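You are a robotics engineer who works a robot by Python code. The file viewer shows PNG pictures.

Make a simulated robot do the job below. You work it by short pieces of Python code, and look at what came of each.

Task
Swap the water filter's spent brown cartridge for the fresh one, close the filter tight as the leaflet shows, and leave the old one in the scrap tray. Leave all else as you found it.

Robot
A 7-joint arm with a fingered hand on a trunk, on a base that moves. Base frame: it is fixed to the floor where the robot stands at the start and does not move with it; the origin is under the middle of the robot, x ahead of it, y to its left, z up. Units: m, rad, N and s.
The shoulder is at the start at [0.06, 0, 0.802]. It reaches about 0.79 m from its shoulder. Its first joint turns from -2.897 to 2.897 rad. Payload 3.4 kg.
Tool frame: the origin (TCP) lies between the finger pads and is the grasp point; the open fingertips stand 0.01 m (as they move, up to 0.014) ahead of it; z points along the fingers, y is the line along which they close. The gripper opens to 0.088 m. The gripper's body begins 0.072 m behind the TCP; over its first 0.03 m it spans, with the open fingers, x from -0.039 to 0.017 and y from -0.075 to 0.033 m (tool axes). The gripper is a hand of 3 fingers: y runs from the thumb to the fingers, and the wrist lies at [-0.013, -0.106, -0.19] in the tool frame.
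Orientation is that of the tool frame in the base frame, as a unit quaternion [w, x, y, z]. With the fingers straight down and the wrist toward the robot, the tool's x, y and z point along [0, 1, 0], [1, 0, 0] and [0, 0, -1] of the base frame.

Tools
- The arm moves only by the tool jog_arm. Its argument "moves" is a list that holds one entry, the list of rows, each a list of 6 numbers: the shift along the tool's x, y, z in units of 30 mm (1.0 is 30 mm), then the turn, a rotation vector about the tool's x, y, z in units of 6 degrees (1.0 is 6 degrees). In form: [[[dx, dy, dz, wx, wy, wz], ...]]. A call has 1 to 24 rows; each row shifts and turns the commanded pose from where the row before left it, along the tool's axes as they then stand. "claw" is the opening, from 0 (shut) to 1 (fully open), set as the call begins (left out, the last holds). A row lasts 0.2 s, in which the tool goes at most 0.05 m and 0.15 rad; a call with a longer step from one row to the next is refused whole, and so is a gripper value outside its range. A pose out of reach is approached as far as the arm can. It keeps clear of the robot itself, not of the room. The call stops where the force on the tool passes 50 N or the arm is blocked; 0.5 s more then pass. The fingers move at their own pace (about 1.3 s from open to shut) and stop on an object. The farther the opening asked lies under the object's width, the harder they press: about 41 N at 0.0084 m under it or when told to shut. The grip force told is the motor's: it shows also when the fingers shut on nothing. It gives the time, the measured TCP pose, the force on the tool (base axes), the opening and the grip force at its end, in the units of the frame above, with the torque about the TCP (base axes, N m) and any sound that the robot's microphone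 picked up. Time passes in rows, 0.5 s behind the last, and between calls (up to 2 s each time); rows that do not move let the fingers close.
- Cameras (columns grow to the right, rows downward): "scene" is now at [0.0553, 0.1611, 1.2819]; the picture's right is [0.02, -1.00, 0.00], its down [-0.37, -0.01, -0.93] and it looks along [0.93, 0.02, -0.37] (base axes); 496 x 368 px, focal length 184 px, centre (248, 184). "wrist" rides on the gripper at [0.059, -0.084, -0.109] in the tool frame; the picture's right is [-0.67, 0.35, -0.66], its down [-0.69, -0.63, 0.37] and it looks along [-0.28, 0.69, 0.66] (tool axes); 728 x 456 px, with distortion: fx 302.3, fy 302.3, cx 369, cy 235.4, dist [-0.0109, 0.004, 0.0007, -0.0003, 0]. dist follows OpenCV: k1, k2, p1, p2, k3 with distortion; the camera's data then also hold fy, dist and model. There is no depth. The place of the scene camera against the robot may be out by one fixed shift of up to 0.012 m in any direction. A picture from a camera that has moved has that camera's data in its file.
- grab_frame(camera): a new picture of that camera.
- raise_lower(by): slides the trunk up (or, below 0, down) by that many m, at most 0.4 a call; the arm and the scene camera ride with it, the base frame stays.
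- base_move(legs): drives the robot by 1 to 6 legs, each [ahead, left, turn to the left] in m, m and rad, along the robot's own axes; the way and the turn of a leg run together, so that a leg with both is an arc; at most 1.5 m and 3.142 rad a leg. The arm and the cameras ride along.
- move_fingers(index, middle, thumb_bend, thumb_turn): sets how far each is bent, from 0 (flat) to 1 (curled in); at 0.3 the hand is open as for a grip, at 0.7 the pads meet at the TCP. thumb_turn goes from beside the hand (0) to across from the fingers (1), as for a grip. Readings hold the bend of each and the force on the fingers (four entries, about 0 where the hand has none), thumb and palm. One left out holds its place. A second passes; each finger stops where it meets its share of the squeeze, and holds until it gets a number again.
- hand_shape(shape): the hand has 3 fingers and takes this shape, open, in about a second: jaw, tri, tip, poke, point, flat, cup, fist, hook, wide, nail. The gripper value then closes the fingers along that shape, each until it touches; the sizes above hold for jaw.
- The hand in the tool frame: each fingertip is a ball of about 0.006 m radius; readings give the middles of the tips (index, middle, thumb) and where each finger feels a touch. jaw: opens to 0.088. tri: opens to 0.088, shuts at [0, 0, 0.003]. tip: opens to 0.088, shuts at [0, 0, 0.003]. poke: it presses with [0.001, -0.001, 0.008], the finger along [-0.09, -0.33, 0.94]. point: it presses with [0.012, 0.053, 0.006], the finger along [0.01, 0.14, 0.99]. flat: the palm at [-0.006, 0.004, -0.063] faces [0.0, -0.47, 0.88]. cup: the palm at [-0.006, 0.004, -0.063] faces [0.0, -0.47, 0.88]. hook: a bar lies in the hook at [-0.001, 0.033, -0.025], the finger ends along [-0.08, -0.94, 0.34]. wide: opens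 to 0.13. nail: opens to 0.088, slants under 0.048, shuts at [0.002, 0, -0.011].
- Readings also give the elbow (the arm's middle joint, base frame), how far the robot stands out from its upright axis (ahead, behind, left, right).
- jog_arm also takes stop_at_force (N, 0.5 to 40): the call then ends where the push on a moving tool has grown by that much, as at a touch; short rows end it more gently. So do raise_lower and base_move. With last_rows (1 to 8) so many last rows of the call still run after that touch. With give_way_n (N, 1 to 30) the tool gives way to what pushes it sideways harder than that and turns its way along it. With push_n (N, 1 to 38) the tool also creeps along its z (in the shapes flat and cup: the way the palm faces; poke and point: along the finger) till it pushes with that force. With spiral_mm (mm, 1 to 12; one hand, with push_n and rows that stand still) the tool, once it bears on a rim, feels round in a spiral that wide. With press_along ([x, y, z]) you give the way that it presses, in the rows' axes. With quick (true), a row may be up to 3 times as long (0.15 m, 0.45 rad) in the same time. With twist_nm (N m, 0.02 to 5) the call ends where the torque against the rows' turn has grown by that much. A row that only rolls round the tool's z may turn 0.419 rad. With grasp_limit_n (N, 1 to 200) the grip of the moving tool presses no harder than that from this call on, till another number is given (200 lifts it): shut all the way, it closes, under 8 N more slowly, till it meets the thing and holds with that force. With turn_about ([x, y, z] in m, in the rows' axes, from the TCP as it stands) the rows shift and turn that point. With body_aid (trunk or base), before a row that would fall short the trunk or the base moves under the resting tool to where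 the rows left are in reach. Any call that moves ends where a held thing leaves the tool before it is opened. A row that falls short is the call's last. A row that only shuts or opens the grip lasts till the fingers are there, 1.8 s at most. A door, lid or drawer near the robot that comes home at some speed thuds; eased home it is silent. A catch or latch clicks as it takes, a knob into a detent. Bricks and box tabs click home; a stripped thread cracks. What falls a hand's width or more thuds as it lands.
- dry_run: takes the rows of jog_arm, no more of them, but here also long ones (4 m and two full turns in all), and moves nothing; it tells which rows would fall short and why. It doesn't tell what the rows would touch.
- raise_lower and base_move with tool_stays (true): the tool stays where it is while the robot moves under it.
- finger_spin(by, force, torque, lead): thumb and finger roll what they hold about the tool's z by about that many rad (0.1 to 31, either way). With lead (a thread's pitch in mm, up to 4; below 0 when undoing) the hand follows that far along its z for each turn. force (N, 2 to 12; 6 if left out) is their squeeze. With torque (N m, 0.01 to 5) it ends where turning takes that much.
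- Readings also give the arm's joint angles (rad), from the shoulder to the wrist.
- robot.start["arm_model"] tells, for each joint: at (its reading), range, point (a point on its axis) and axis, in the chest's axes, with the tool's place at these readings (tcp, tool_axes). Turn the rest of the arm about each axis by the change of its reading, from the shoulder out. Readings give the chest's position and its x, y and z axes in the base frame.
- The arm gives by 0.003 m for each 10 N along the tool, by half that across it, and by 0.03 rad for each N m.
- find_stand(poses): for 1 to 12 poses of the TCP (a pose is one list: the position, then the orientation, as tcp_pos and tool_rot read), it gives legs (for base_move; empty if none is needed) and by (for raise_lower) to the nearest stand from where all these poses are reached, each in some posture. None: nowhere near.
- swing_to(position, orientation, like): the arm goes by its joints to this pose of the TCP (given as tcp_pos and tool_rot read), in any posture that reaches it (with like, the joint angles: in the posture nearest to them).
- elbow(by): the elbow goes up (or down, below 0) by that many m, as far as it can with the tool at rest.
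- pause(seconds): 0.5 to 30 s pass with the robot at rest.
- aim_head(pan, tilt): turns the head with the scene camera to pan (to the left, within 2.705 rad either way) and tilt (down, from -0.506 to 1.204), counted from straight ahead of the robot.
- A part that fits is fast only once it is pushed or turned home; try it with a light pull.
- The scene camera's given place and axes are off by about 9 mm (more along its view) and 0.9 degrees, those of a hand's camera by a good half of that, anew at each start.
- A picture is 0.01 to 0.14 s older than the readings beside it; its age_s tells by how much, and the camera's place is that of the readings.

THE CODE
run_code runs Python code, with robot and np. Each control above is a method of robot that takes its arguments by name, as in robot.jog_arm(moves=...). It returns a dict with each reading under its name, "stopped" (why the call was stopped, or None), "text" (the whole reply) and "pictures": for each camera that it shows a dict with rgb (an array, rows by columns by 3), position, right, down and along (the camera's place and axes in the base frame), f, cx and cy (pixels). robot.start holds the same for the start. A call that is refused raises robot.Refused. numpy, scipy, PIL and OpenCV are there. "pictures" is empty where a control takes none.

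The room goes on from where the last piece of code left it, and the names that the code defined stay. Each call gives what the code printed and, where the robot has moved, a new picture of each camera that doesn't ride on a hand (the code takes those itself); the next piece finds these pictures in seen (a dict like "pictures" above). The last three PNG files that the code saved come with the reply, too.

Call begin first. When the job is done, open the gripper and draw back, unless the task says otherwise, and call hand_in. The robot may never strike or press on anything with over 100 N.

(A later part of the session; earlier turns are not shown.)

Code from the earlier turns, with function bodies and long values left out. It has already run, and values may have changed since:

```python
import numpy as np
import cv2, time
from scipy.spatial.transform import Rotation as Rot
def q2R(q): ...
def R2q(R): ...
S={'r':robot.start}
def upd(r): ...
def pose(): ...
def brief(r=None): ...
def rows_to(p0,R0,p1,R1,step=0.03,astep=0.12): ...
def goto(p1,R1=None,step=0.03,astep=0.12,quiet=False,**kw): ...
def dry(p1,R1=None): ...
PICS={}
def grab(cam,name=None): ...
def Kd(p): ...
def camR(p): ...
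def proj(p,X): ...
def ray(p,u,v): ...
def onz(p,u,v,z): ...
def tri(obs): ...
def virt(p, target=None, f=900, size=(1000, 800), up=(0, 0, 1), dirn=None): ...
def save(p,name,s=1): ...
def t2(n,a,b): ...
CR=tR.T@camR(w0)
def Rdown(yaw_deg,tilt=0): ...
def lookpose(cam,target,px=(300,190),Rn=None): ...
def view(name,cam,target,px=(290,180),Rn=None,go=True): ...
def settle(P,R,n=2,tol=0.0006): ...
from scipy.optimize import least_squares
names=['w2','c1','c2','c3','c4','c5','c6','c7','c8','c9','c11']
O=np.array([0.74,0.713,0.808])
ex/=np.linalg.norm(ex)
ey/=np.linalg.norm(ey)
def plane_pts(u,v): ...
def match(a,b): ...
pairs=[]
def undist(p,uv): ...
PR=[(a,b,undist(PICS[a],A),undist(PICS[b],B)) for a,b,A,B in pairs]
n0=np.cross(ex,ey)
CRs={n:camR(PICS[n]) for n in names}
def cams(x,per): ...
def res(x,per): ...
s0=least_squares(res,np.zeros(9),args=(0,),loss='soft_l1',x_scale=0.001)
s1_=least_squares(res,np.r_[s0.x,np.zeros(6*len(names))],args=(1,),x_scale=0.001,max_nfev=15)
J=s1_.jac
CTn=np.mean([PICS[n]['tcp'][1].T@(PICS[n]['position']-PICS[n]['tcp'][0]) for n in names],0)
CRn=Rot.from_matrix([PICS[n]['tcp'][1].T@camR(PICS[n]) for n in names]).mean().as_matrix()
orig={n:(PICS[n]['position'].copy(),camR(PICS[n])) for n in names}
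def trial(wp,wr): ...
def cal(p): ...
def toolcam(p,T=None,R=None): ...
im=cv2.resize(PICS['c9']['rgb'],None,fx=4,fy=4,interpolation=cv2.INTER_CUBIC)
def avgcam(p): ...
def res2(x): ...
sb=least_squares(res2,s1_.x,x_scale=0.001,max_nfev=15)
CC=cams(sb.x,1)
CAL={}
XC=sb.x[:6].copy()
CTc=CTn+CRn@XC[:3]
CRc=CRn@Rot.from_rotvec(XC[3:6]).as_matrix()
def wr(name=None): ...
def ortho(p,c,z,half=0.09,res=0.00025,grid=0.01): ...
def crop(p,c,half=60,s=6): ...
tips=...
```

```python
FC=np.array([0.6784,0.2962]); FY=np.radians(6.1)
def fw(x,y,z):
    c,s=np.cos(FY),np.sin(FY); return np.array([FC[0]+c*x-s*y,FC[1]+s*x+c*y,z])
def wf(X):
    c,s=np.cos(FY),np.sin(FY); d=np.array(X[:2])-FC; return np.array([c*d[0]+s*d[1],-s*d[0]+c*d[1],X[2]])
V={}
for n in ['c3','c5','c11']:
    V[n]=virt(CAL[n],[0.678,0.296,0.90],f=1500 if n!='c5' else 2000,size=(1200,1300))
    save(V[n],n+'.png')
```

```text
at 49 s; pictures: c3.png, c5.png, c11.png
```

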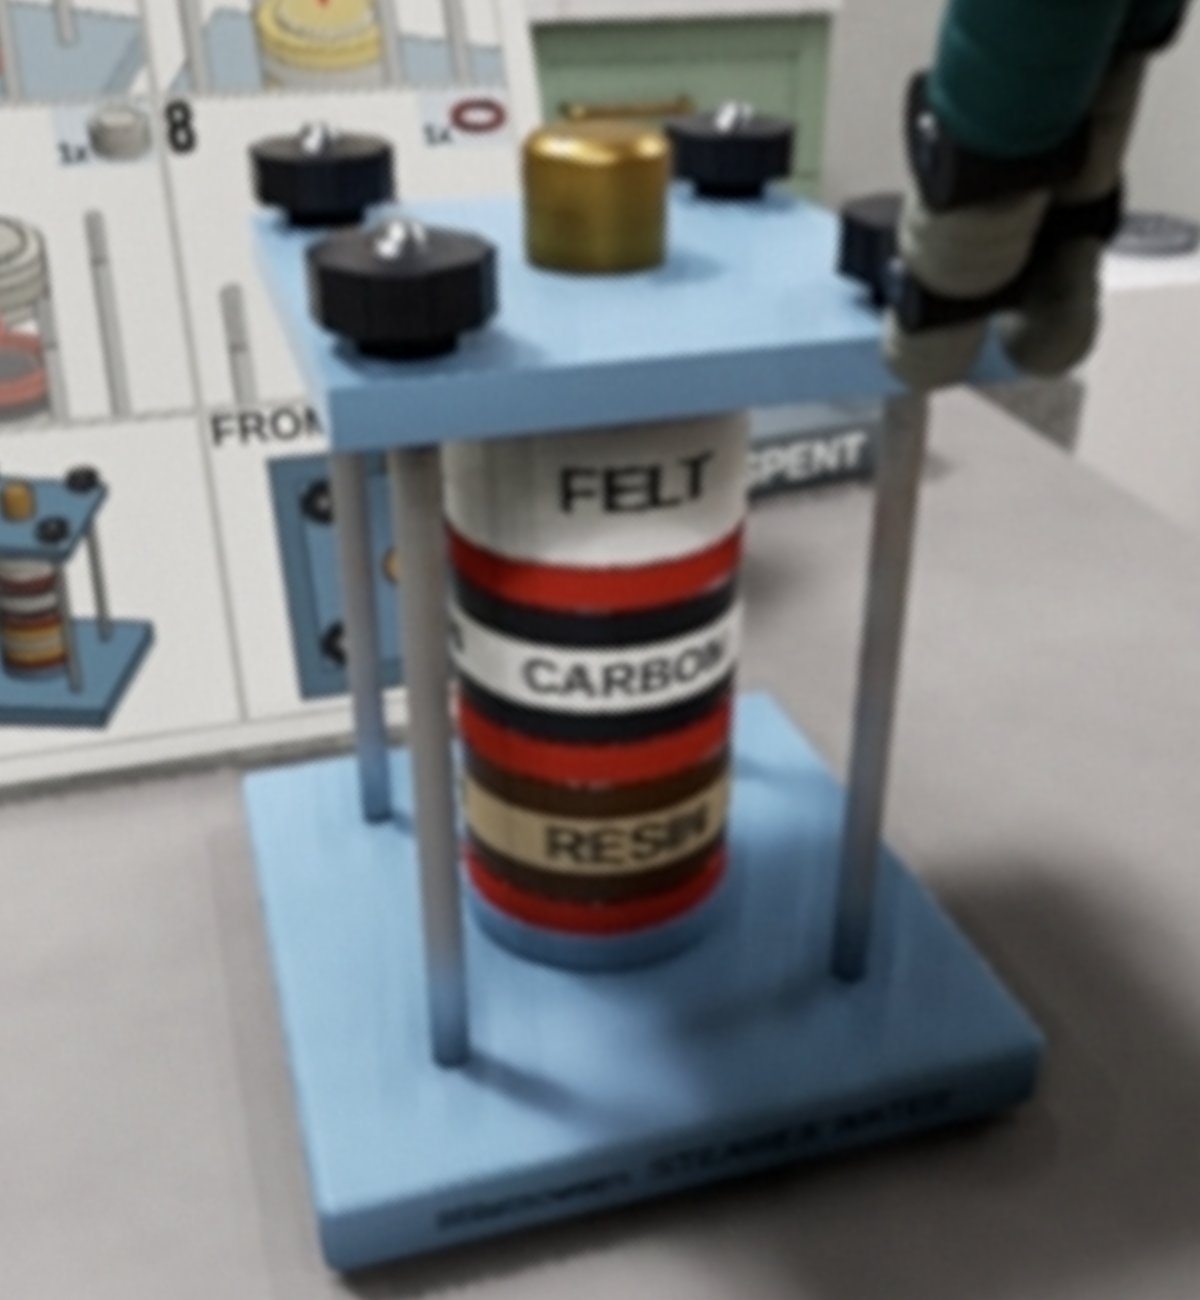

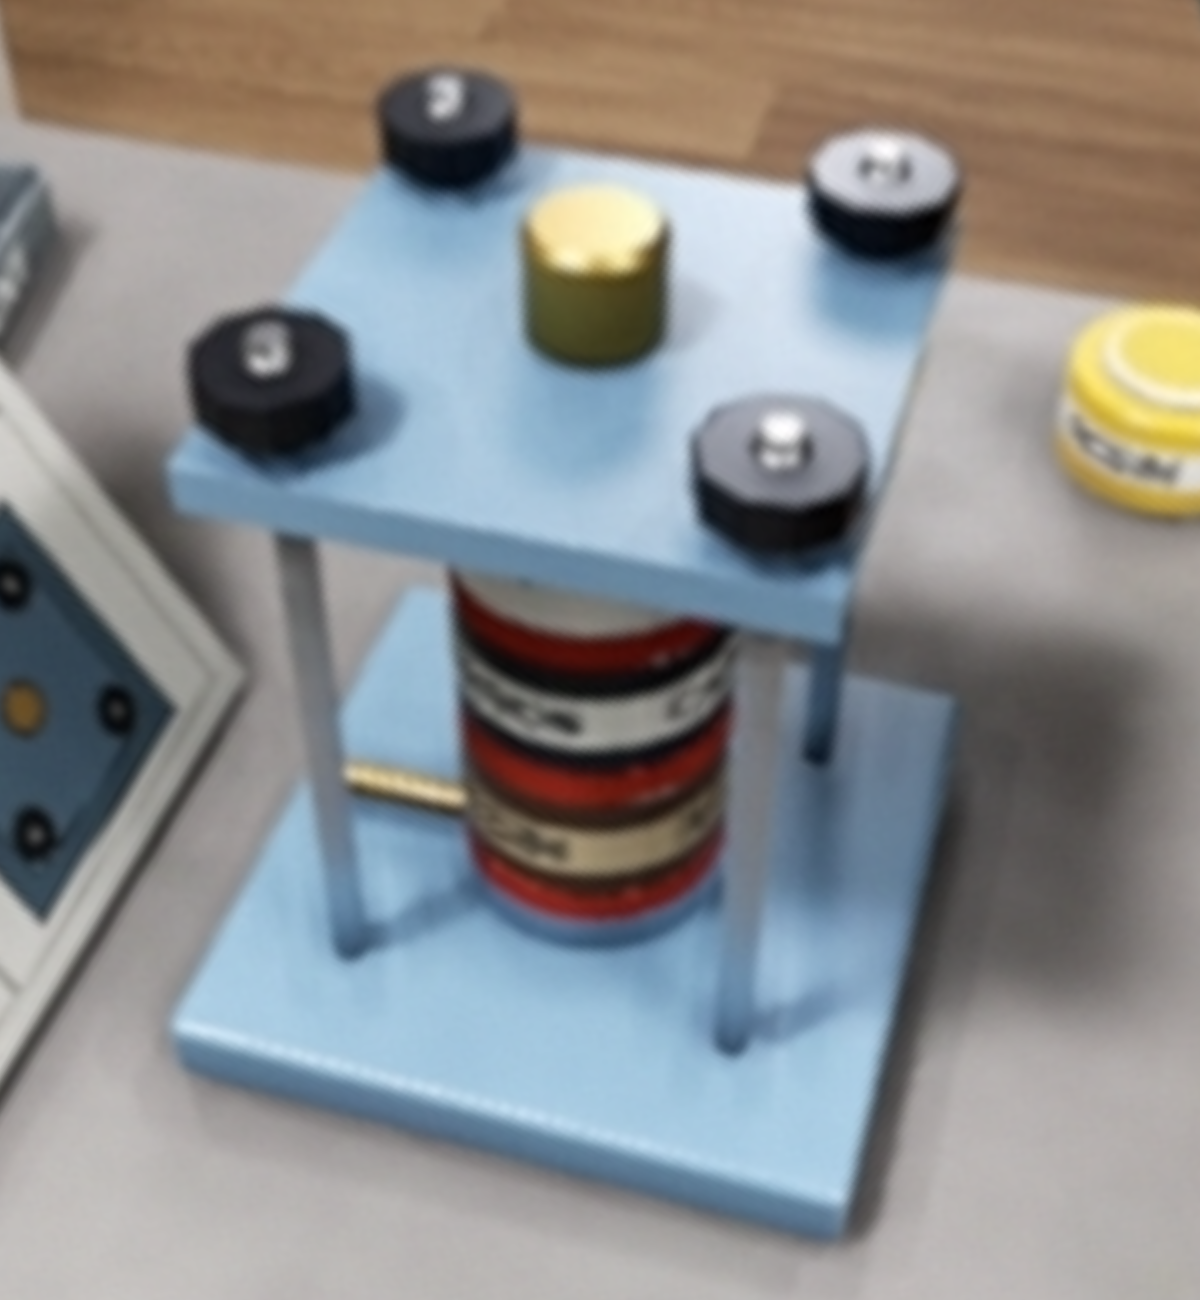

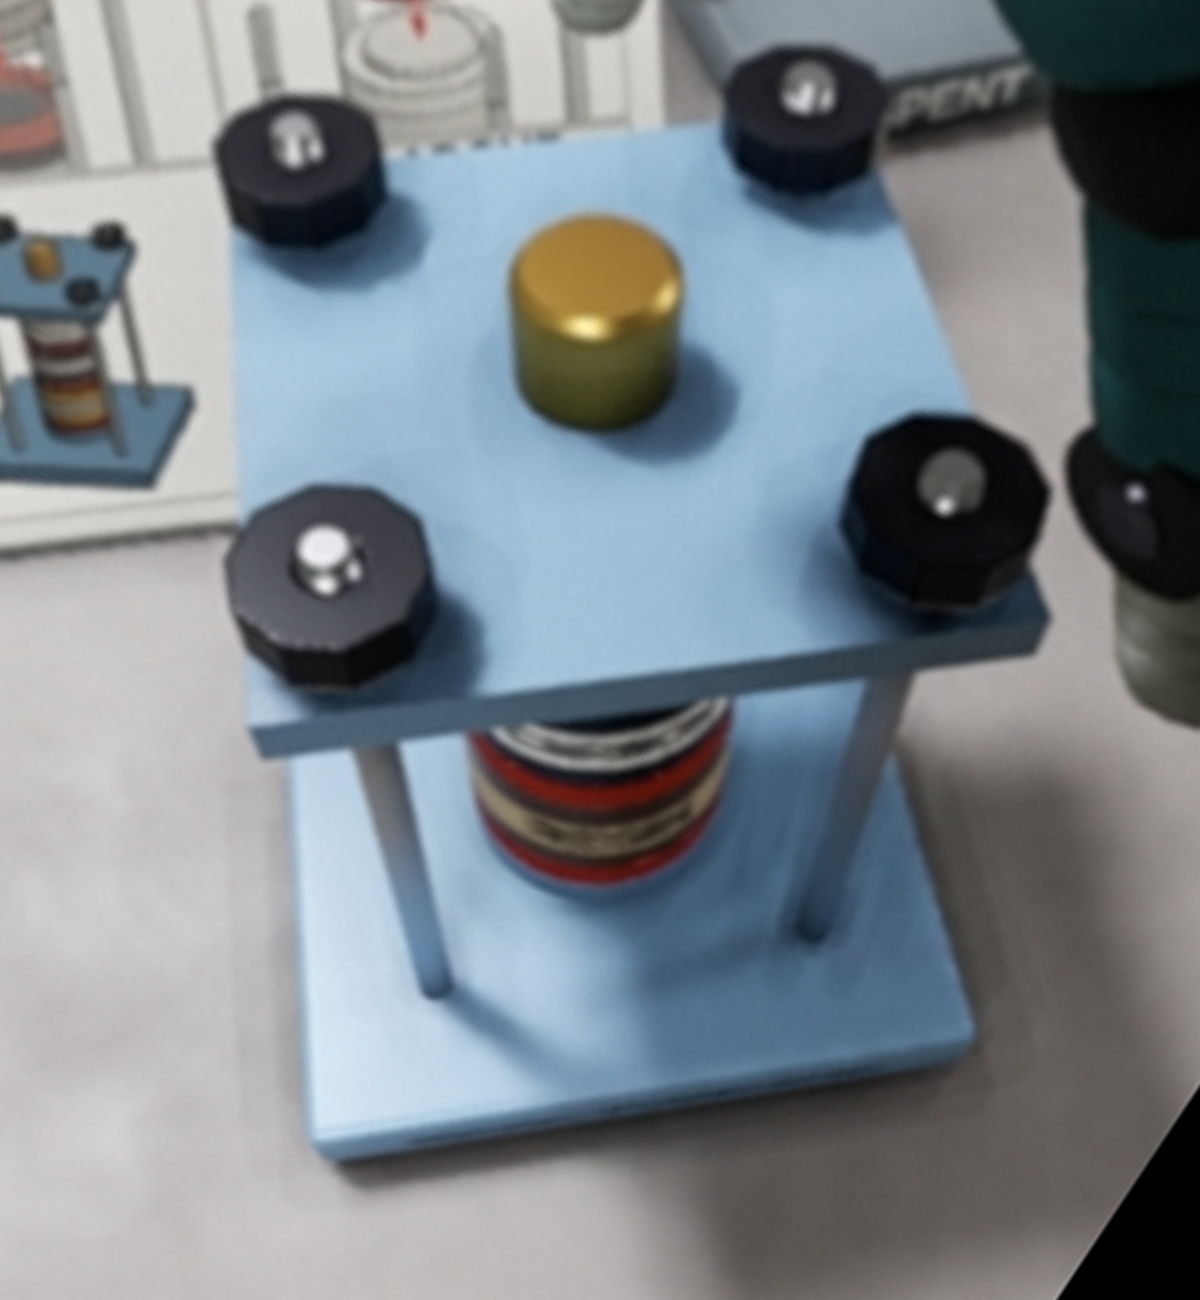

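```python
def T3(n,**k):
    X,e=tri([(V[a],*b) for a,b in k.items()]); print(n,(wf(X)*1000).round(1),e); return X
T3('lid FL top',c3=(329,390),c5=(843,598),c11=(251,727))
T3('lid FL bot',c3=(333,452),c5=(838,645),c11=(263,759))
T3('lid BL top',c3=(251,213),c5=(167,465))
T3('base FL top',c3=(322,1212),c5=(846,1198),c11=(309,1138))
T3('base FL bot',c3=(328,1272),c5=(840,1240),c11=(320,1162))
T3('base FR top',c3=(1044,1040),c5=(958,699),c11=(976,1030))
T3('base BL top',c3=(243,776),c5=(172,1022))
T3('rod FL foot',c3=(450,1058),c5=(731,1043),c11=(435,986))
T3('rod FR foot',c3=(849,973),c5=(817,754),c11=(812,930))
T3('rod BL foot',c3=(376,816),c5=(351,945))
T3('tip FL',c3=(401,226),c5=(783,428),c11=(324,547))
T3('tip FR',c5=(887,150),c11=(953,470))
T3('tip BL',c3=(320,127),c5=(268,337),c11=(293,128))
T3('tip BR',c3=(733,106),c5=(444,85),c11=(809,77))
T3('nut top FL',c3=(402,254),c5=(782,452),c11=(329,571))
T3('brass top',c3=(597,135),c5=(596,223),c11=(597,270))
print('lid FR top',wf(onz(V['c11'],1050,615,0.974))*1000)
def cyl(p,u,v,r,c=None):
    c=FC if c is None else c
    w=ray(p,u,v); o=p['position'][:2]-c[:2]; a=w[:2]@w[:2]; b=2*o@w[:2]; cc=o@o-r*r
    t=(-b-np.sqrt(b*b-4*a*cc))/2/a; return p['position']+t*w
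def width(p,u1,u2,v,c):
    d=np.linalg.norm(np.array(c)-p['position']); return np.arccos(ray(p,u1,v)@ray(p,u2,v))*d
print('stack dia',width(V['c3'],455,737,650,fw(0,0,.9)),'brass',width(V['c11'],510,685,280,fw(0,0,.99)),'nut',width(V['c11'],226,435,575,fw(-.042,.042,.99)),'rod',width(V['c3'],405,450,650,fw(-.042,.042,.92)))
for v in [970,934,904,787,745,612,567]: print(v,cyl(V['c3'],596,v,0.027)[2].round(4))
for v in [283,332,358]: print('nut',v,cyl(V['c3'],402,v,0.014 if v<350 else 0.008,fw(-.042,.042,0))[2].round(4))
```

```text
lid FL top [-56.3  55.5 979.2] [array([0.9, 0.8]), array([-0.6, -1.1]), array([-1.4,  0.7])]
lid FL bot [-56.3  55.7 969.8] [array([0.7, 1.7]), array([-1.4, -2.8]), array([-2.1,  1.8])]
lid BL top [ 55.6  57.  979.5] [array([-1.1,  1.7]), array([ 0.1, -2.5])]
base FL top [-72.2  70.9 838.4] [array([ 0.6, -3.1]), array([-1.9,  0.9]), array([0.5, 3.5])]
base FL bot [-72.7  71.2 823.3] [array([ 0.9, -1.1]), array([-0.2,  0.7]), array([-0.3,  0.7])]
base FR top [-68.9 -72.3 836.5] [array([ 0.7, -0.4]), array([-1.5, -0.8]), array([-0.6,  2.1])]
base BL top [ 70.2  72.8 838.3] [array([ 1.3, -1.7]), array([0.3, 2.6])]
rod FL foot [-42.3  42.5 838.1] [array([ 0.4, -0.2]), array([0.6, 0.7]), array([-0.1, -0.7])]
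rod FR foot [-41.2 -42.4 837.9] [array([-0.4, -0.3]), array([1.1, 1.2]), array([ 0.8, -1.4])]
rod BL foot [ 42.   43.5 839.1] [array([ 1. , -1.4]), array([0.2, 1.9])]
tip FL [-42.4  41.9 998.1] [array([-0.1, -1.4]), array([-1.2,  0.1]), array([0.6, 2. ])]
tip FR [-41.5 -41.9 998.5] [array([0.2, 0.3]), array([ 0.1, -0.5])]
tip BL [ 41.8  43.1 998.1] [array([-0.4, -0. ]), array([-0.7, -1.3]), array([0.3, 1.5])]
tip BR [ 43.2 -41.3 997.9] [array([-0.5,  0.2]), array([0.4, 0.4]), array([ 0.7, -0.7])]
nut top FL [-42.7  42.1 993.9] [array([0., 1.]), array([ 0.2, -0.8]), array([-0.5, -0.3])]
brass top [1.0000e-01 3.0000e-01 1.0012e+03] [array([-0.2,  1.2]), array([ 0.3, -1.2]), array([-0.5, -0.3])]
lid FR top [-50.89810107 -58.7868737  974.        ]
stack dia 0.057773067983269866 brass 0.02625138535096585 nut 0.02751692979204912 rod 0.007538289108510821
970 0.8382
934 0.8477
904 0.8555
787 0.8842
745 0.8938
612 0.9225
567 0.9316
nut 283 0.9933
nut 332 0.9865
nut 358 0.9808
at 49 s; pictures: none, as the robot has not moved
```

```python
FC=FC+np.array([0.0002,0.0003]); FY=np.radians(5.8)
CT,CR=CTc,CRc
def view(name,cam,target,px=(290,180),Rn=None):
    P,R=lookpose(cam,target,px,Rn)
    print(name,P.round(3),'tool z',R[:,2].round(2))
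    goto(P,R,quiet=True); upd(robot.pause(seconds=0.7)); print('  err',(pose()[0]-P).round(4))
    return wr(name)
Y0=onz(CAL['c8'],254,1318-912,0.854); print(Y0, onz(CAL['c7'],973-728,897-456,0.854))
print('tray',onz(CAL['c7'],1066-728,668-456,0.825),onz(CAL['c9'],1105-728,1322-912,0.825))
goto([0.58,0.12,1.08],Rdown(6),quiet=True)
a=view('y1',[0.47,0.12,1.03],Y0-[0,0,0.015],px=(260,200))
save(virt(a,Y0-[0,0,0.015],f=1500,size=(900,800)),'v1.png')
goto([0.62,0.10,1.05],quiet=True)
a=view('t1',[0.74,0.12,1.13],[0.95,0.18,0.82],px=(280,170),Rn=Rdown(20))
save(virt(a,[0.95,0.18,0.82],f=700,size=(1000,900)),'v2.png')
```

```text
[0.59052959 0.08441067 0.854     ] [0.59700953 0.09640321 0.854     ]
tray [0.99154047 0.18335171 0.825     ] [1.00064111 0.15315386 0.825     ]
y1 [0.544 0.033 0.935] tool z [-0.1  -0.21 -0.97]
  err [-0.0003  0.0001 -0.0031]
t1 [0.828 0.071 1.021] tool z [-0.12 -0.12 -0.99]
  err [-0.0441  0.0083  0.0063]
at 59 s; pictures: scene, v1.png, v2.png
```

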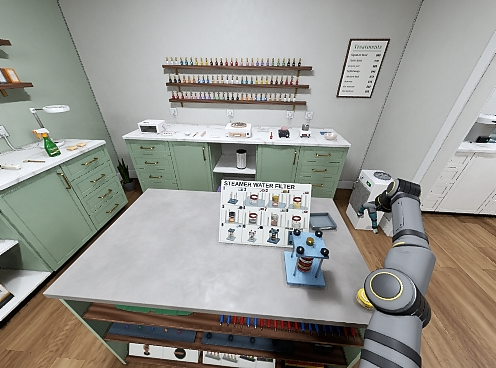

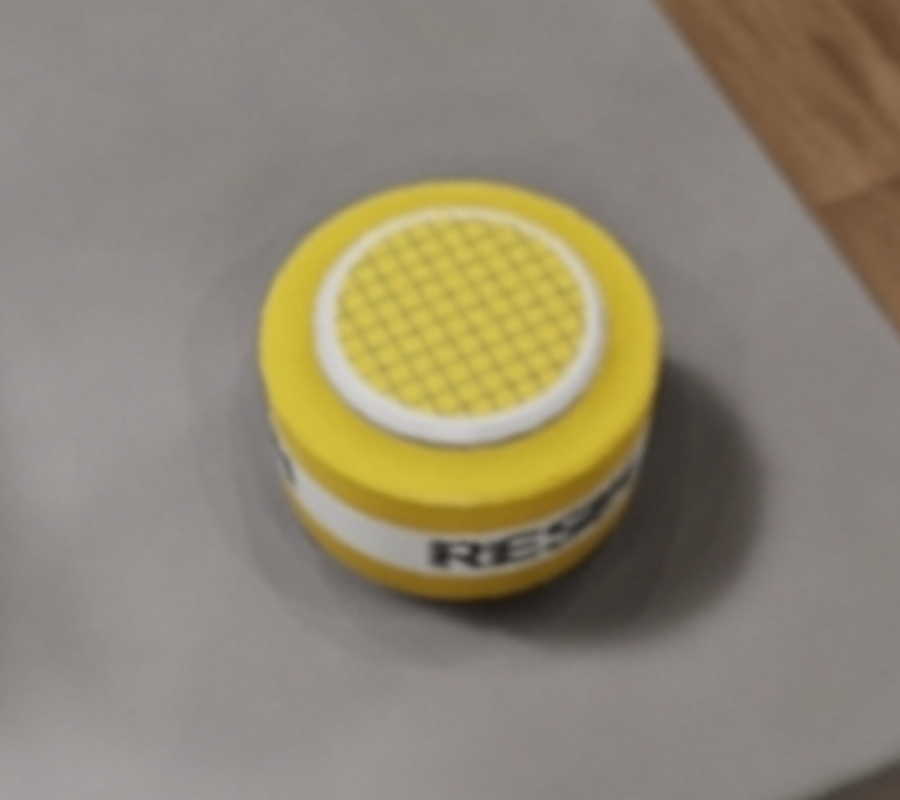

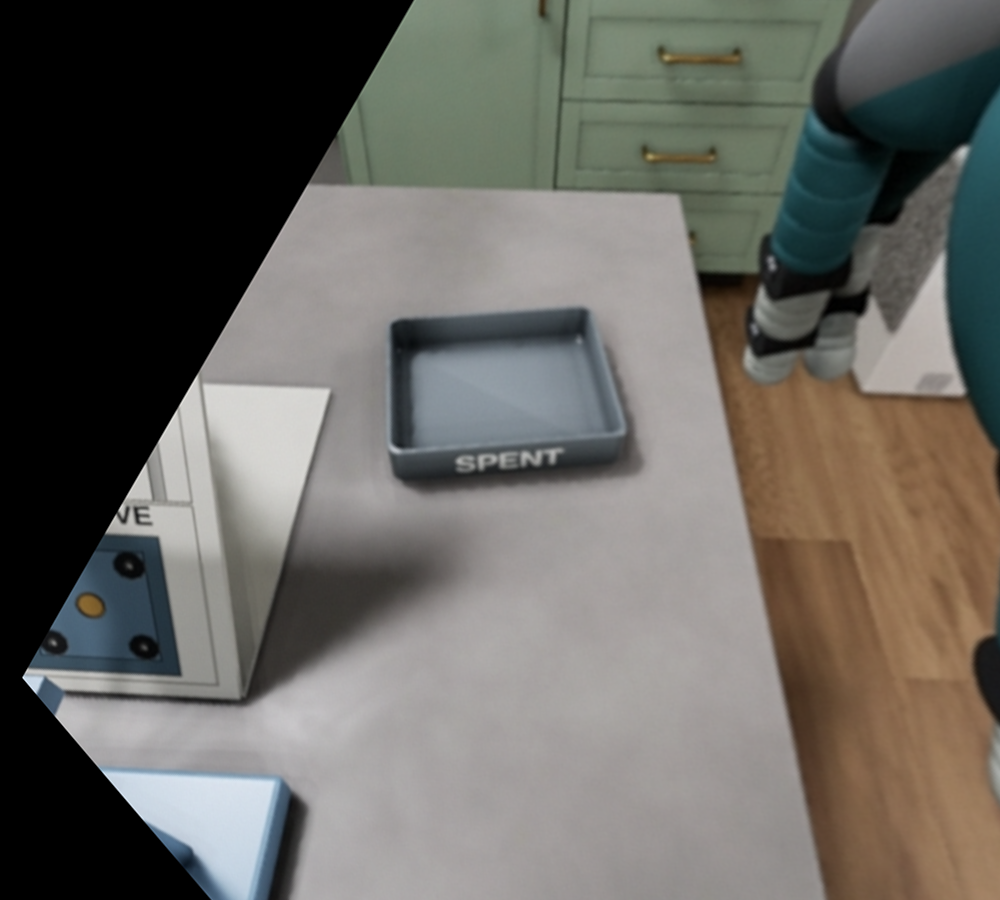

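```python
goto([0.58,0.28,1.10],Rdown(5.8),quiet=True)
Z=[[0,0,0,0,0,0]]
def claw(c,n=1,**kw): return upd(robot.jog_arm(moves=[Z*n],claw=float(c),**kw))
ims=[]
for sh in ['jaw','tri','nail','tip']:
    r=upd(robot.hand_shape(shape=sh))
    for c in [0.8,0.62,0.45,0.3]:
        r=claw(c,2); print(sh,c,r['finger_gap'],r['fingertips'],r['bend'])
    ims.append(wr()['rgb'][100:456,230:728])
save(np.vstack([np.hstack(ims[:2]),np.hstack(ims[2:])]),'m.png',1.4)
```

```text
jaw 0.8 0.0707 [[0.0053, 0.0406, 0.0033], [-0.0093, 0.0403, 0.0026], [0.0, -0.0406, 0.0033]] [0.38, 0.38, 0.37, 0.98]
jaw 0.62 0.0556 [[0.0047, 0.0338, 0.0025], [-0.0087, 0.0323, 0.0029], [-0.0002, -0.0335, 0.0031]] [0.45, 0.46, 0.44, 0.99]
jaw 0.45 0.0399 [[0.005, 0.0259, 0.0033], [-0.0089, 0.0248, 0.0029], [-0.0001, -0.0272, 0.0022]] [0.52, 0.52, 0.51, 1.0]
jaw 0.3 0.0244 [[0.005, 0.0161, 0.0027], [-0.0089, 0.0184, 0.0032], [-0.0009, -0.0141, 0.0019]] [0.61, 0.6, 0.6, 1.0]
tri 0.8 0.0704 [[0.0073, 0.0398, 0.0044], [-0.0082, 0.0403, 0.0042], [0.0005, -0.0395, 0.0034]] [0.39, 0.39, 0.38, 0.99]
tri 0.62 0.0548 [[0.007, 0.0322, 0.0042], [-0.007, 0.0327, 0.003], [0.0007, -0.0341, 0.003]] [0.45, 0.45, 0.46, 0.99]
tri 0.45 0.0392 [[0.0067, 0.0262, 0.0037], [-0.0071, 0.0259, 0.0027], [-0.0001, -0.0257, 0.003]] [0.52, 0.52, 0.52, 1.0]
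tri 0.3 0.0255 [[0.0073, 0.0186, 0.0042], [-0.0068, 0.0187, 0.0031], [0.0002, -0.0191, 0.0023]] [0.58, 0.58, 0.58, 1.0]
nail 0.8 0.0702 [[0.0036, 0.0151, 0.0032], [-0.0067, -0.0028, -0.0421], [0.001, -0.0167, 0.0022]] [0.63, 0.94, 0.47, 1.0]
nail 0.62 0.0551 [[0.0002, 0.0292, -0.0059], [-0.0069, -0.0036, -0.0404], [0.0004, -0.0295, -0.0069]] [0.53, 0.93, 0.38, 1.0]
nail 0.45 0.0398 [[0.0014, 0.0264, -0.0097], [-0.0069, -0.0038, -0.0392], [0.0004, -0.0256, -0.0114]] [0.6, 0.93, 0.39, 1.0]
nail 0.3 0.0265 [[0.0013, 0.0181, -0.0109], [-0.0075, -0.0031, -0.0389], [0.0007, -0.0199, -0.0117]] [0.7, 0.93, 0.5, 1.0]
tip 0.8 0.0725 [[0.0002, 0.0412, 0.0034], [-0.0075, -0.0031, -0.0389], [0.0001, -0.0426, 0.0032]] [0.37, 0.93, 0.37, 0.99]
tip 0.62 0.0577 [[0.0005, 0.0329, 0.0037], [-0.0067, -0.0038, -0.0389], [0.0009, -0.034, 0.0026]] [0.45, 0.93, 0.44, 1.0]
tip 0.45 0.0394 [[0.0003, 0.0264, 0.0028], [-0.0067, -0.0038, -0.0389], [-0.0008, -0.027, 0.0032]] [0.52, 0.93, 0.53, 1.0]
tip 0.3 0.0273 [[-0.0001, 0.0188, 0.0038], [-0.0072, -0.0026, -0.0398], [0.0003, -0.0198, 0.003]] [0.57, 0.93, 0.58, 1.0]
at 86 s; pictures: scene, m.png
```

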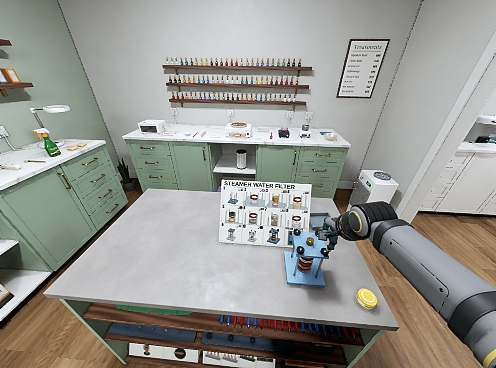

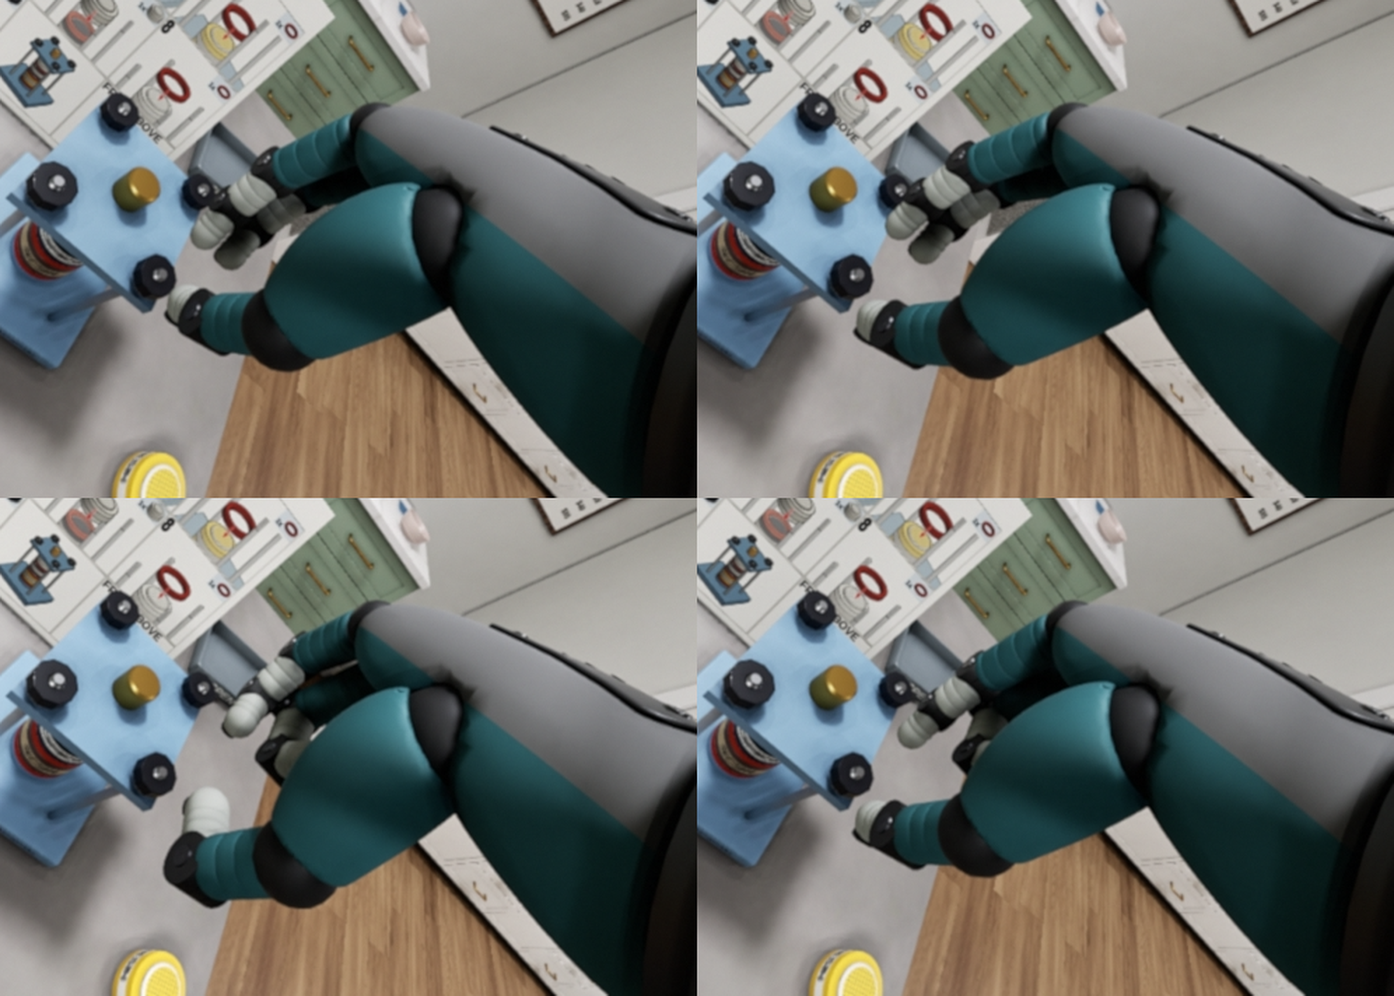

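```python
def meas():
    p=grab('wrist'); q=avgcam(p); R=camR(q)@CRn.T; P=q['position']-R@CTn
    return P,R,cal(q)
def mv(d,R1=None,step=0.03,astep=0.12,quiet=True,**kw):
    p0,R0=pose(); return goto(p0+np.array(d,float),R1,step,astep,quiet,**kw)
def fine(P,R,n=3,tol=0.0005,verbose=True):
    P=np.array(P,float)
    for i in range(n+1):
        p,Rm,w=meas(); e=P-p; a=Rot.from_matrix(R@Rm.T).as_rotvec()
        if (np.linalg.norm(e)<tol and np.linalg.norm(a)<0.004) or i==n: break
        rows=rows_to(p,Rm,P,R,0.01,0.05)
        upd(robot.jog_arm(moves=[rows+Z]))
    if verbose: print('fine',i,'err mm',(e*1000).round(1),'mrad',(a*1000).round(1))
    return w
def circ(c,r,n=48):
    t=np.linspace(0,2*np.pi,n+1); return np.array(c)+np.c_[r*np.cos(t),r*np.sin(t),0*t]
def draw(v,curves,col=(0,255,0)):
    im=np.ascontiguousarray(v['rgb'].copy())
    for c in curves:
        uv=proj(v,c); cv2.polylines(im,[(uv*16).astype(np.int32)],False,col,1,cv2.LINE_AA,4)
    return im
def show(w,target,curves=(),name='v.png',f=1600,size=(900,800)):
    v=virt(w,target,f=f,size=size); im=draw(v,curves); 
    if name: save(im,name)
    v['ov']=im; return v
ROD={'FL':fw(-.0422,.0422,0),'FR':fw(-.0422,-.0422,0),'BL':fw(.0422,.0422,0),'BR':fw(.0422,-.0422,0)}
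def at(k,z): 
    p=(ROD[k] if isinstance(k,str) else np.array(k,float)); return np.array([p[0],p[1],z])
R0=Rdown(5.8)
claw(0.5,2)
goto(at('FL',1.06),R0,quiet=True); goto(at('FL',1.02),R0,quiet=True)
w=fine(at('FL',1.02),R0); brief(); print(S['r']['fingertips'])
v=show(w,at('FL',0.995),[circ(at(k,0.9938),0.014) for k in ROD]+[circ(at(k,0.998),0.003) for k in ROD],f=1300,size=(1200,1000))
```

```text
fine 3 err mm [-0.7 -0.   0.5] mrad [ 2.4  0.8 -1.1]
t 91.9 stop None pos [0.6326, 0.3342, 1.0198] q [0.001, 0.67, 0.742, -0.001] F [0.2, 0.1, -0.6] M [0.0, 0.0, 0.02] gap 0.0434 gf 0.1 J [-1.089, 0.021, -1.11, 2.002, 0.047, 0.485, -0.042]
   > joints allow a turn about the tool's z of: [0.0, 0.0]
[[-0.0003, 0.0278, 0.003], [-0.0072, -0.0026, -0.0398], [0.0004, -0.0285, 0.0019]]
at 92 s; pictures: scene, v.png
```

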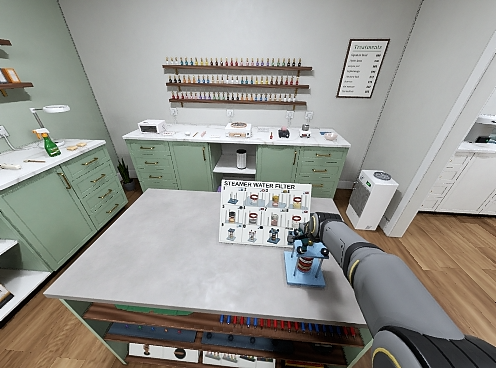

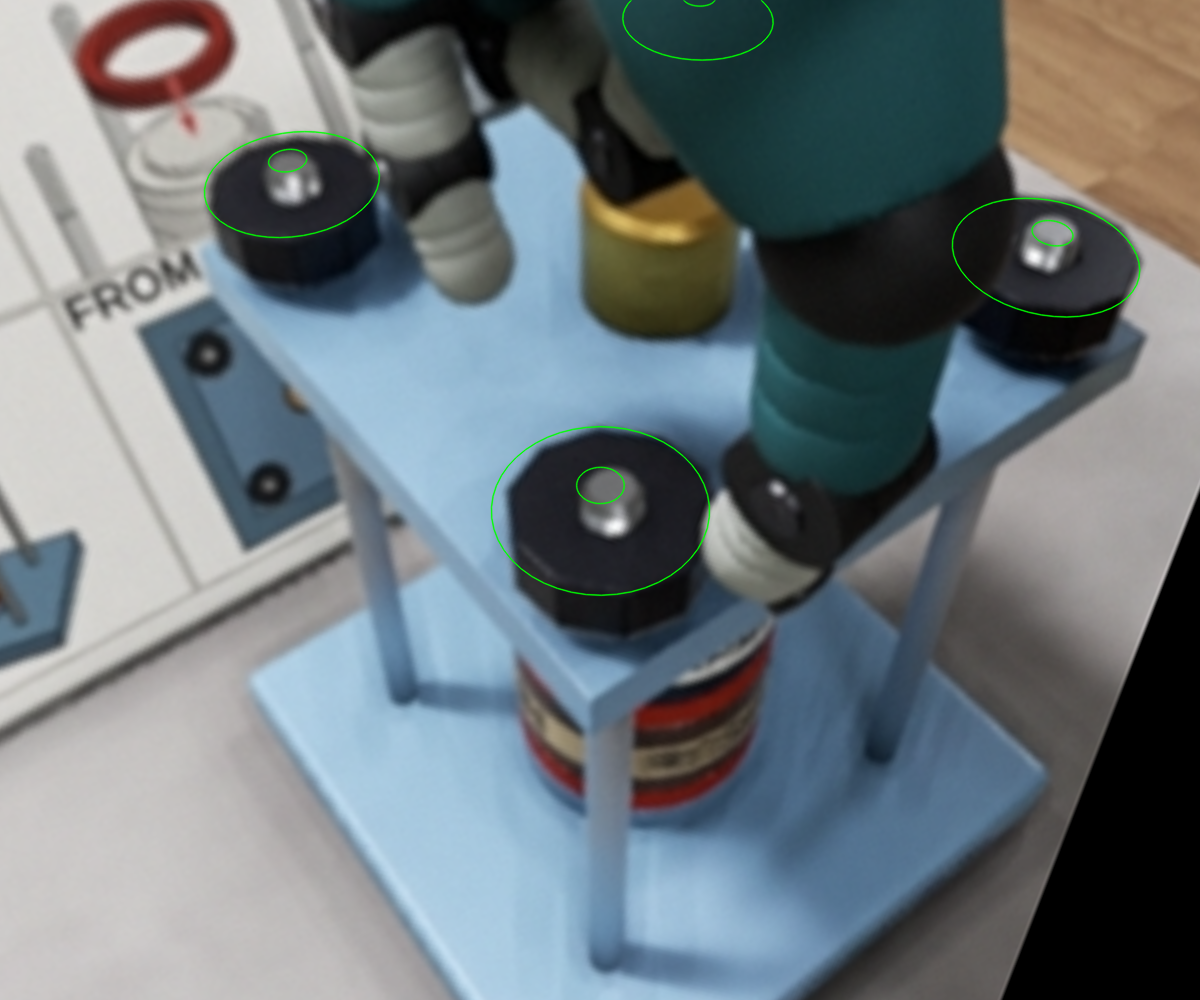

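```python
print(S['r']['text'])
for k in ROD:
    for yaw in [-30,5.8,40]:
        print(k,yaw,end=' '); p0,Rr=pose(); print(robot.dry_run(moves=[rows_to(p0,Rr,at(k,0.993),Rdown(yaw),0.1,0.3)])['text'].split('\n')[0])
for yaw in [-10,5.8,20]:
    print(yaw,robot.dry_run(moves=[rows_to(p0,Rr,fw(0,0,0.872),Rdown(yaw),0.1,0.3)])['text'].split('\n')[0])
```

```text
time_s: 91.9
tcp_pos: [0.6326, 0.3342, 1.0198]
tool_rot: [0.001, 0.67, 0.742, -0.001]
ft_force: [0.2, 0.1, -0.6]
moment: [0.0, 0.0, 0.02]
finger_gap: 0.0434
finger_force: 0.1
shape: tip
bend: [0.5, 0.93, 0.51, 1.0]
finger forces: [0.0, 0.1, 0.0, 0.0, 0.0, 0.1]
fingertips: [[-0.0003, 0.0278, 0.003], [-0.0072, -0.0026, -0.0398], [0.0004, -0.0285, 0.0019]]
joint angles: [-1.089, 0.021, -1.11, 2.002, 0.047, 0.485, -0.042]
elbow: [0.2335, 0.2856, 1.3085]
joints allow a turn about the tool's z of: [0.0, 0.0]
trunk travel left (down, up): [-0.525, 0.065]
robot x, y, heading: [0.1363, 0.271, 0.111]
stands out: [0.544, 0.275, 0.279, 0.278]
chest position: [0.1386, 0.2716, 1.0497]
chest axes: [[0.9939, 0.1104, 0.0004], [-0.1104, 0.9939, -0.0006], [-0.0004, 0.0005, 1.0]]
head pan, tilt: [0.101, 0.55]
FL -30 every row is in reach
FL 5.8 every row is in reach
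FL 40 every row is in reach
FR -30 every row is in reach
FR 5.8 every row is in reach
FR 40 every row is in reach
BL -30 every row is in reach
BL 5.8 every row is in reach
BL 40 every row is in reach
BR -30 every row is in reach
BR 5.8 every row is in reach
BR 40 every row is in reach
-10 every row is in reach
5.8 every row is in reach
20 every row is in reach
at 92 s; pictures: scene
```

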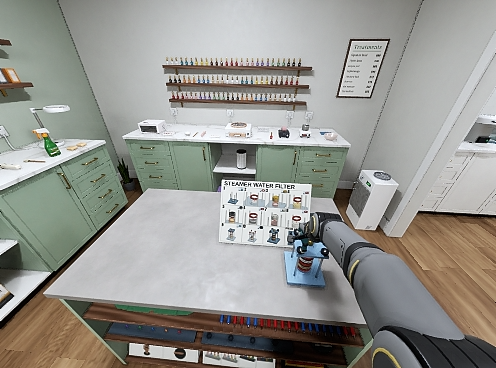

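```python
r=goto(at('FL',0.9925)+[-0.0005,-0.0003,0],R0,step=0.007,stop_at_force=4)
P,R,w=meas(); print(P.round(4))
v=show(w,at('FL',0.99),[circ(at('FL',0.9938),0.0132),circ(at('FL',0.998),0.003)],f=1300,size=(1000,800))
```

```text
t 93.5 stop None pos [0.6334, 0.3328, 0.9934] q [0.001, 0.67, 0.742, -0.001] F [-0.8, 1.3, 0.3] M [-0.01, -0.02, -0.01] gap 0.0434 gf 0.1 J [-1.096, 0.112, -1.154, 2.053, 0.276, 0.408, -0.23]
   > joints allow a turn about the tool's z of: [2.443, 0.0]
[0.6335 0.3329 0.9931]
at 94 s; pictures: scene, v.png
```

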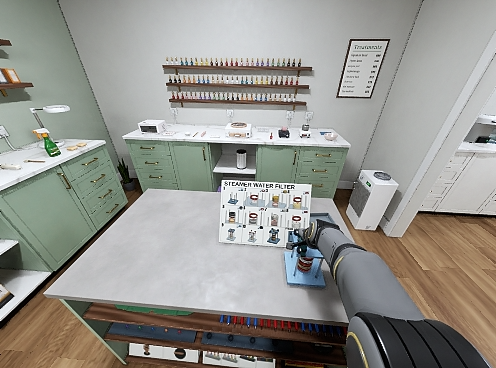

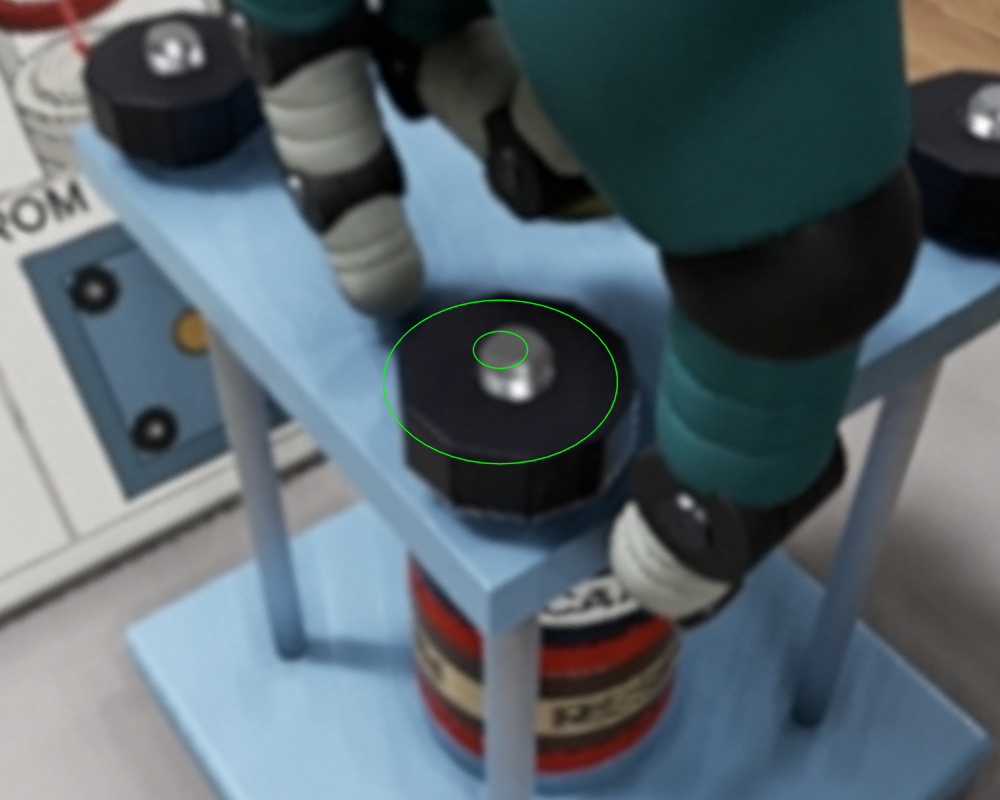

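```python
X=onz(v,515,377,0.9938); print(X, 'tool',R.T@(X-P)*1000)
w=fine(at(X,0.9922),R0,n=2)
r=claw(0,4,grasp_limit_n=6); brief(); print(r['fingertips'],r['finger forces']); 
r=upd(robot.pause(seconds=1)); print(r['text'])
P,R,w=meas(); print(P.round(4))
v=show(w,at(X,0.99),[circ(at(X,0.9938),0.0132),circ(at(X,0.998),0.003)],f=1300,size=(1000,800))
```

```text
[0.6314136  0.33280504 0.9938    ] tool [ 0.14006076 -2.10907131 -0.66244859]
fine 2 err mm [-0.7 -1.7 -0.8] mrad [-5.6  1.4  6.8]
t 96.9 stop None pos [0.6316, 0.3342, 0.9923] q [-0.001, 0.673, 0.74, 0.003] F [-0.4, 0.2, -0.4] M [0.01, 0.01, 0.01] gap 0.0252 gf 6.1 J [-1.098, 0.108, -1.155, 2.058, 0.274, 0.405, -0.22]
   > mean force: [-0.16, 0.26, 0.07]
   > touch: [[0.0013, 0.0134, 0.0027], -, [-0.0005, -0.0137, 0.0019]]
   > joints allow a turn about the tool's z of: [0.0, 0.0]
[[0.0002, 0.0166, 0.0028], [-0.0074, -0.003, -0.0472], [0.0003, -0.0175, 0.0024]] [4.6, 0.0, 0.1, 0.1, 5.3, 0.0]
time_s: 97.9
tcp_pos: [0.6316, 0.3342, 0.9923]
tool_rot: [-0.001, 0.673, 0.74, 0.003]
ft_force: [-0.4, -1.2, 0.2]
mean force: [-0.65, -0.13, -0.09]
moment: [0.04, -0.01, -0.03]
finger_gap: 0.0252
finger_force: 6.2
shape: tip
bend: [0.59, 1.0, 0.58, 1.0]
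finger forces: [4.5, 0.0, 0.0, 0.0, 5.3, 0.0]
fingertips: [[0.0002, 0.0166, 0.0028], [-0.0069, -0.0013, -0.0486], [0.0003, -0.0175, 0.0024]]
touch: [[0.0009, 0.0147, 0.0031], -, [-0.0008, -0.0146, 0.0022]]
joint angles: [-1.098, 0.108, -1.155, 2.058, 0.274, 0.405, -0.22]
elbow: [0.2436, 0.3052, 1.3059]
trunk travel left (down, up): [-0.525, 0.065]
robot x, y, heading: [0.1363, 0.271, 0.111]
stands out: [0.536, 0.275, 0.279, 0.278]
chest position: [0.1394, 0.2714, 1.0516]
chest axes: [[0.9939, 0.1104, 0.0004], [-0.1104, 0.9939, -0.0006], [-0.0005, 0.0005, 1.0]]
head pan, tilt: [0.101, 0.55]
[0.6318 0.3345 0.9926]
at 98 s; pictures: scene, v.png
```

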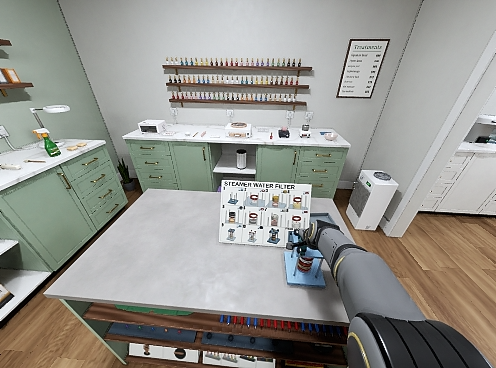

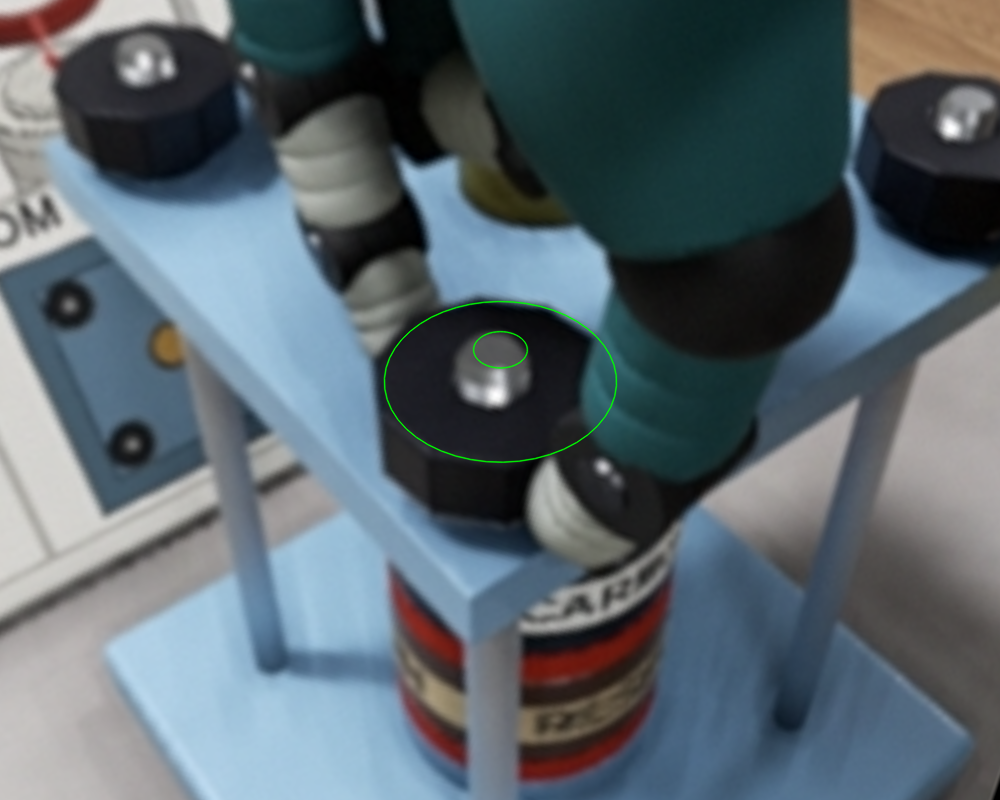

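```python
X=onz(v,492,377,0.9938); print(X, 'tool',R.T@(X-P)*1000)
wa=w
r=upd(robot.finger_spin(by=-3.14,force=10,lead=-1.5)); print(r['text'])
P,R,w=meas(); print(P.round(4))
v=show(w,at(X,0.99),[circ(at(X,0.9938),0.0132),circ(at(X,0.998),0.003)],f=1300,size=(1000,800))
```

```text
[0.63178551 0.3336444  0.9938    ] tool [-0.8330982 -0.0650175 -1.2430275]
time_s: 100.5
tcp_pos: [0.6318, 0.334, 0.9924]
tool_rot: [-0.001, 0.673, 0.74, 0.003]
ft_force: [-1.0, -0.6, 0.8]
mean force: [-0.13, -0.67, 0.01]
moment: [-0.03, -0.04, -0.03]
finger_gap: 0.023
finger_force: 10.0
shape: tip
bend: [0.6, 1.0, 0.59, 1.0]
finger forces: [8.5, 0.0, 0.1, 0.1, 8.5, 0.0]
fingertips: [[0.0008, 0.0169, 0.0025], [-0.0069, -0.0013, -0.0486], [0.0018, -0.0181, 0.0015]]
touch: [[0.0008, 0.0127, 0.0029], -, [-0.0002, -0.0145, 0.0023]]
joint angles: [-1.098, 0.108, -1.155, 2.058, 0.274, 0.405, -0.22]
elbow: [0.2429, 0.3081, 1.3069]
trunk travel left (down, up): [-0.525, 0.065]
robot x, y, heading: [0.1363, 0.271, 0.111]
stands out: [0.535, 0.275, 0.279, 0.278]
chest position: [0.1394, 0.2713, 1.0516]
chest axes: [[0.9939, 0.1104, 0.0004], [-0.1104, 0.9939, -0.0005], [-0.0005, 0.0005, 1.0]]
head pan, tilt: [0.101, 0.55]
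fingers rolled: 0.0
strokes: 0
stopped: the wrist has no room to roll
[0.632  0.3343 0.9927]
at 101 s; pictures: scene, v.png
```

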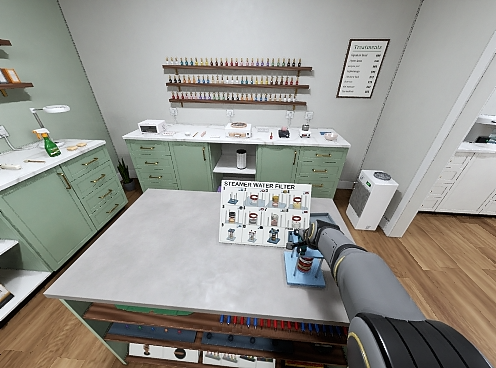

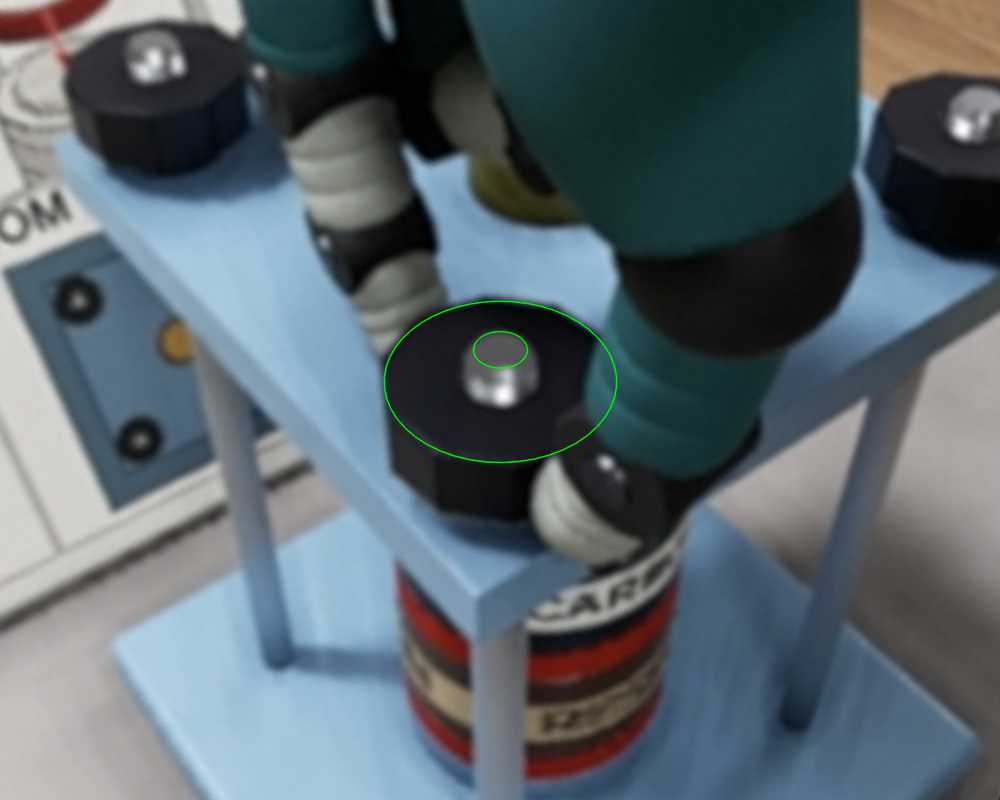

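```python
def room():
    for l in S['r']['text'].split('\n'):
        if l.startswith('joints allow'): return l.split(':')[1]
claw(0.5,3); mv([0,0,0.04],step=0.01)
for i in range(3):
    r=upd(robot.raise_lower(by=-0.05,tool_stays=True)); r=upd(robot.jog_arm(moves=[Z])); print(r['tcp_pos'],r['joint angles'],r['elbow'],r['chest position'],room())
```

```text
[0.6327, 0.3329, 1.0334] [-1.201, -0.126, -1.145, 1.861, -0.206, 0.693, 0.155] [0.2238, 0.2519, 1.2639] [0.139, 0.2711, 1.004]  [2.094, -2.094]
[0.6326, 0.333, 1.0338] [-1.213, -0.148, -1.122, 1.709, -0.222, 0.859, 0.159] [0.2243, 0.2454, 1.214] [0.1386, 0.2718, 0.9533]  [1.92, -1.92]
[0.6327, 0.333, 1.0333] [-1.236, -0.103, -1.162, 1.529, -0.147, 1.011, 0.098] [0.2254, 0.2583, 1.1629] [0.1385, 0.2721, 0.9024]  [1.745, -0.175]
at 109 s; pictures: scene
```

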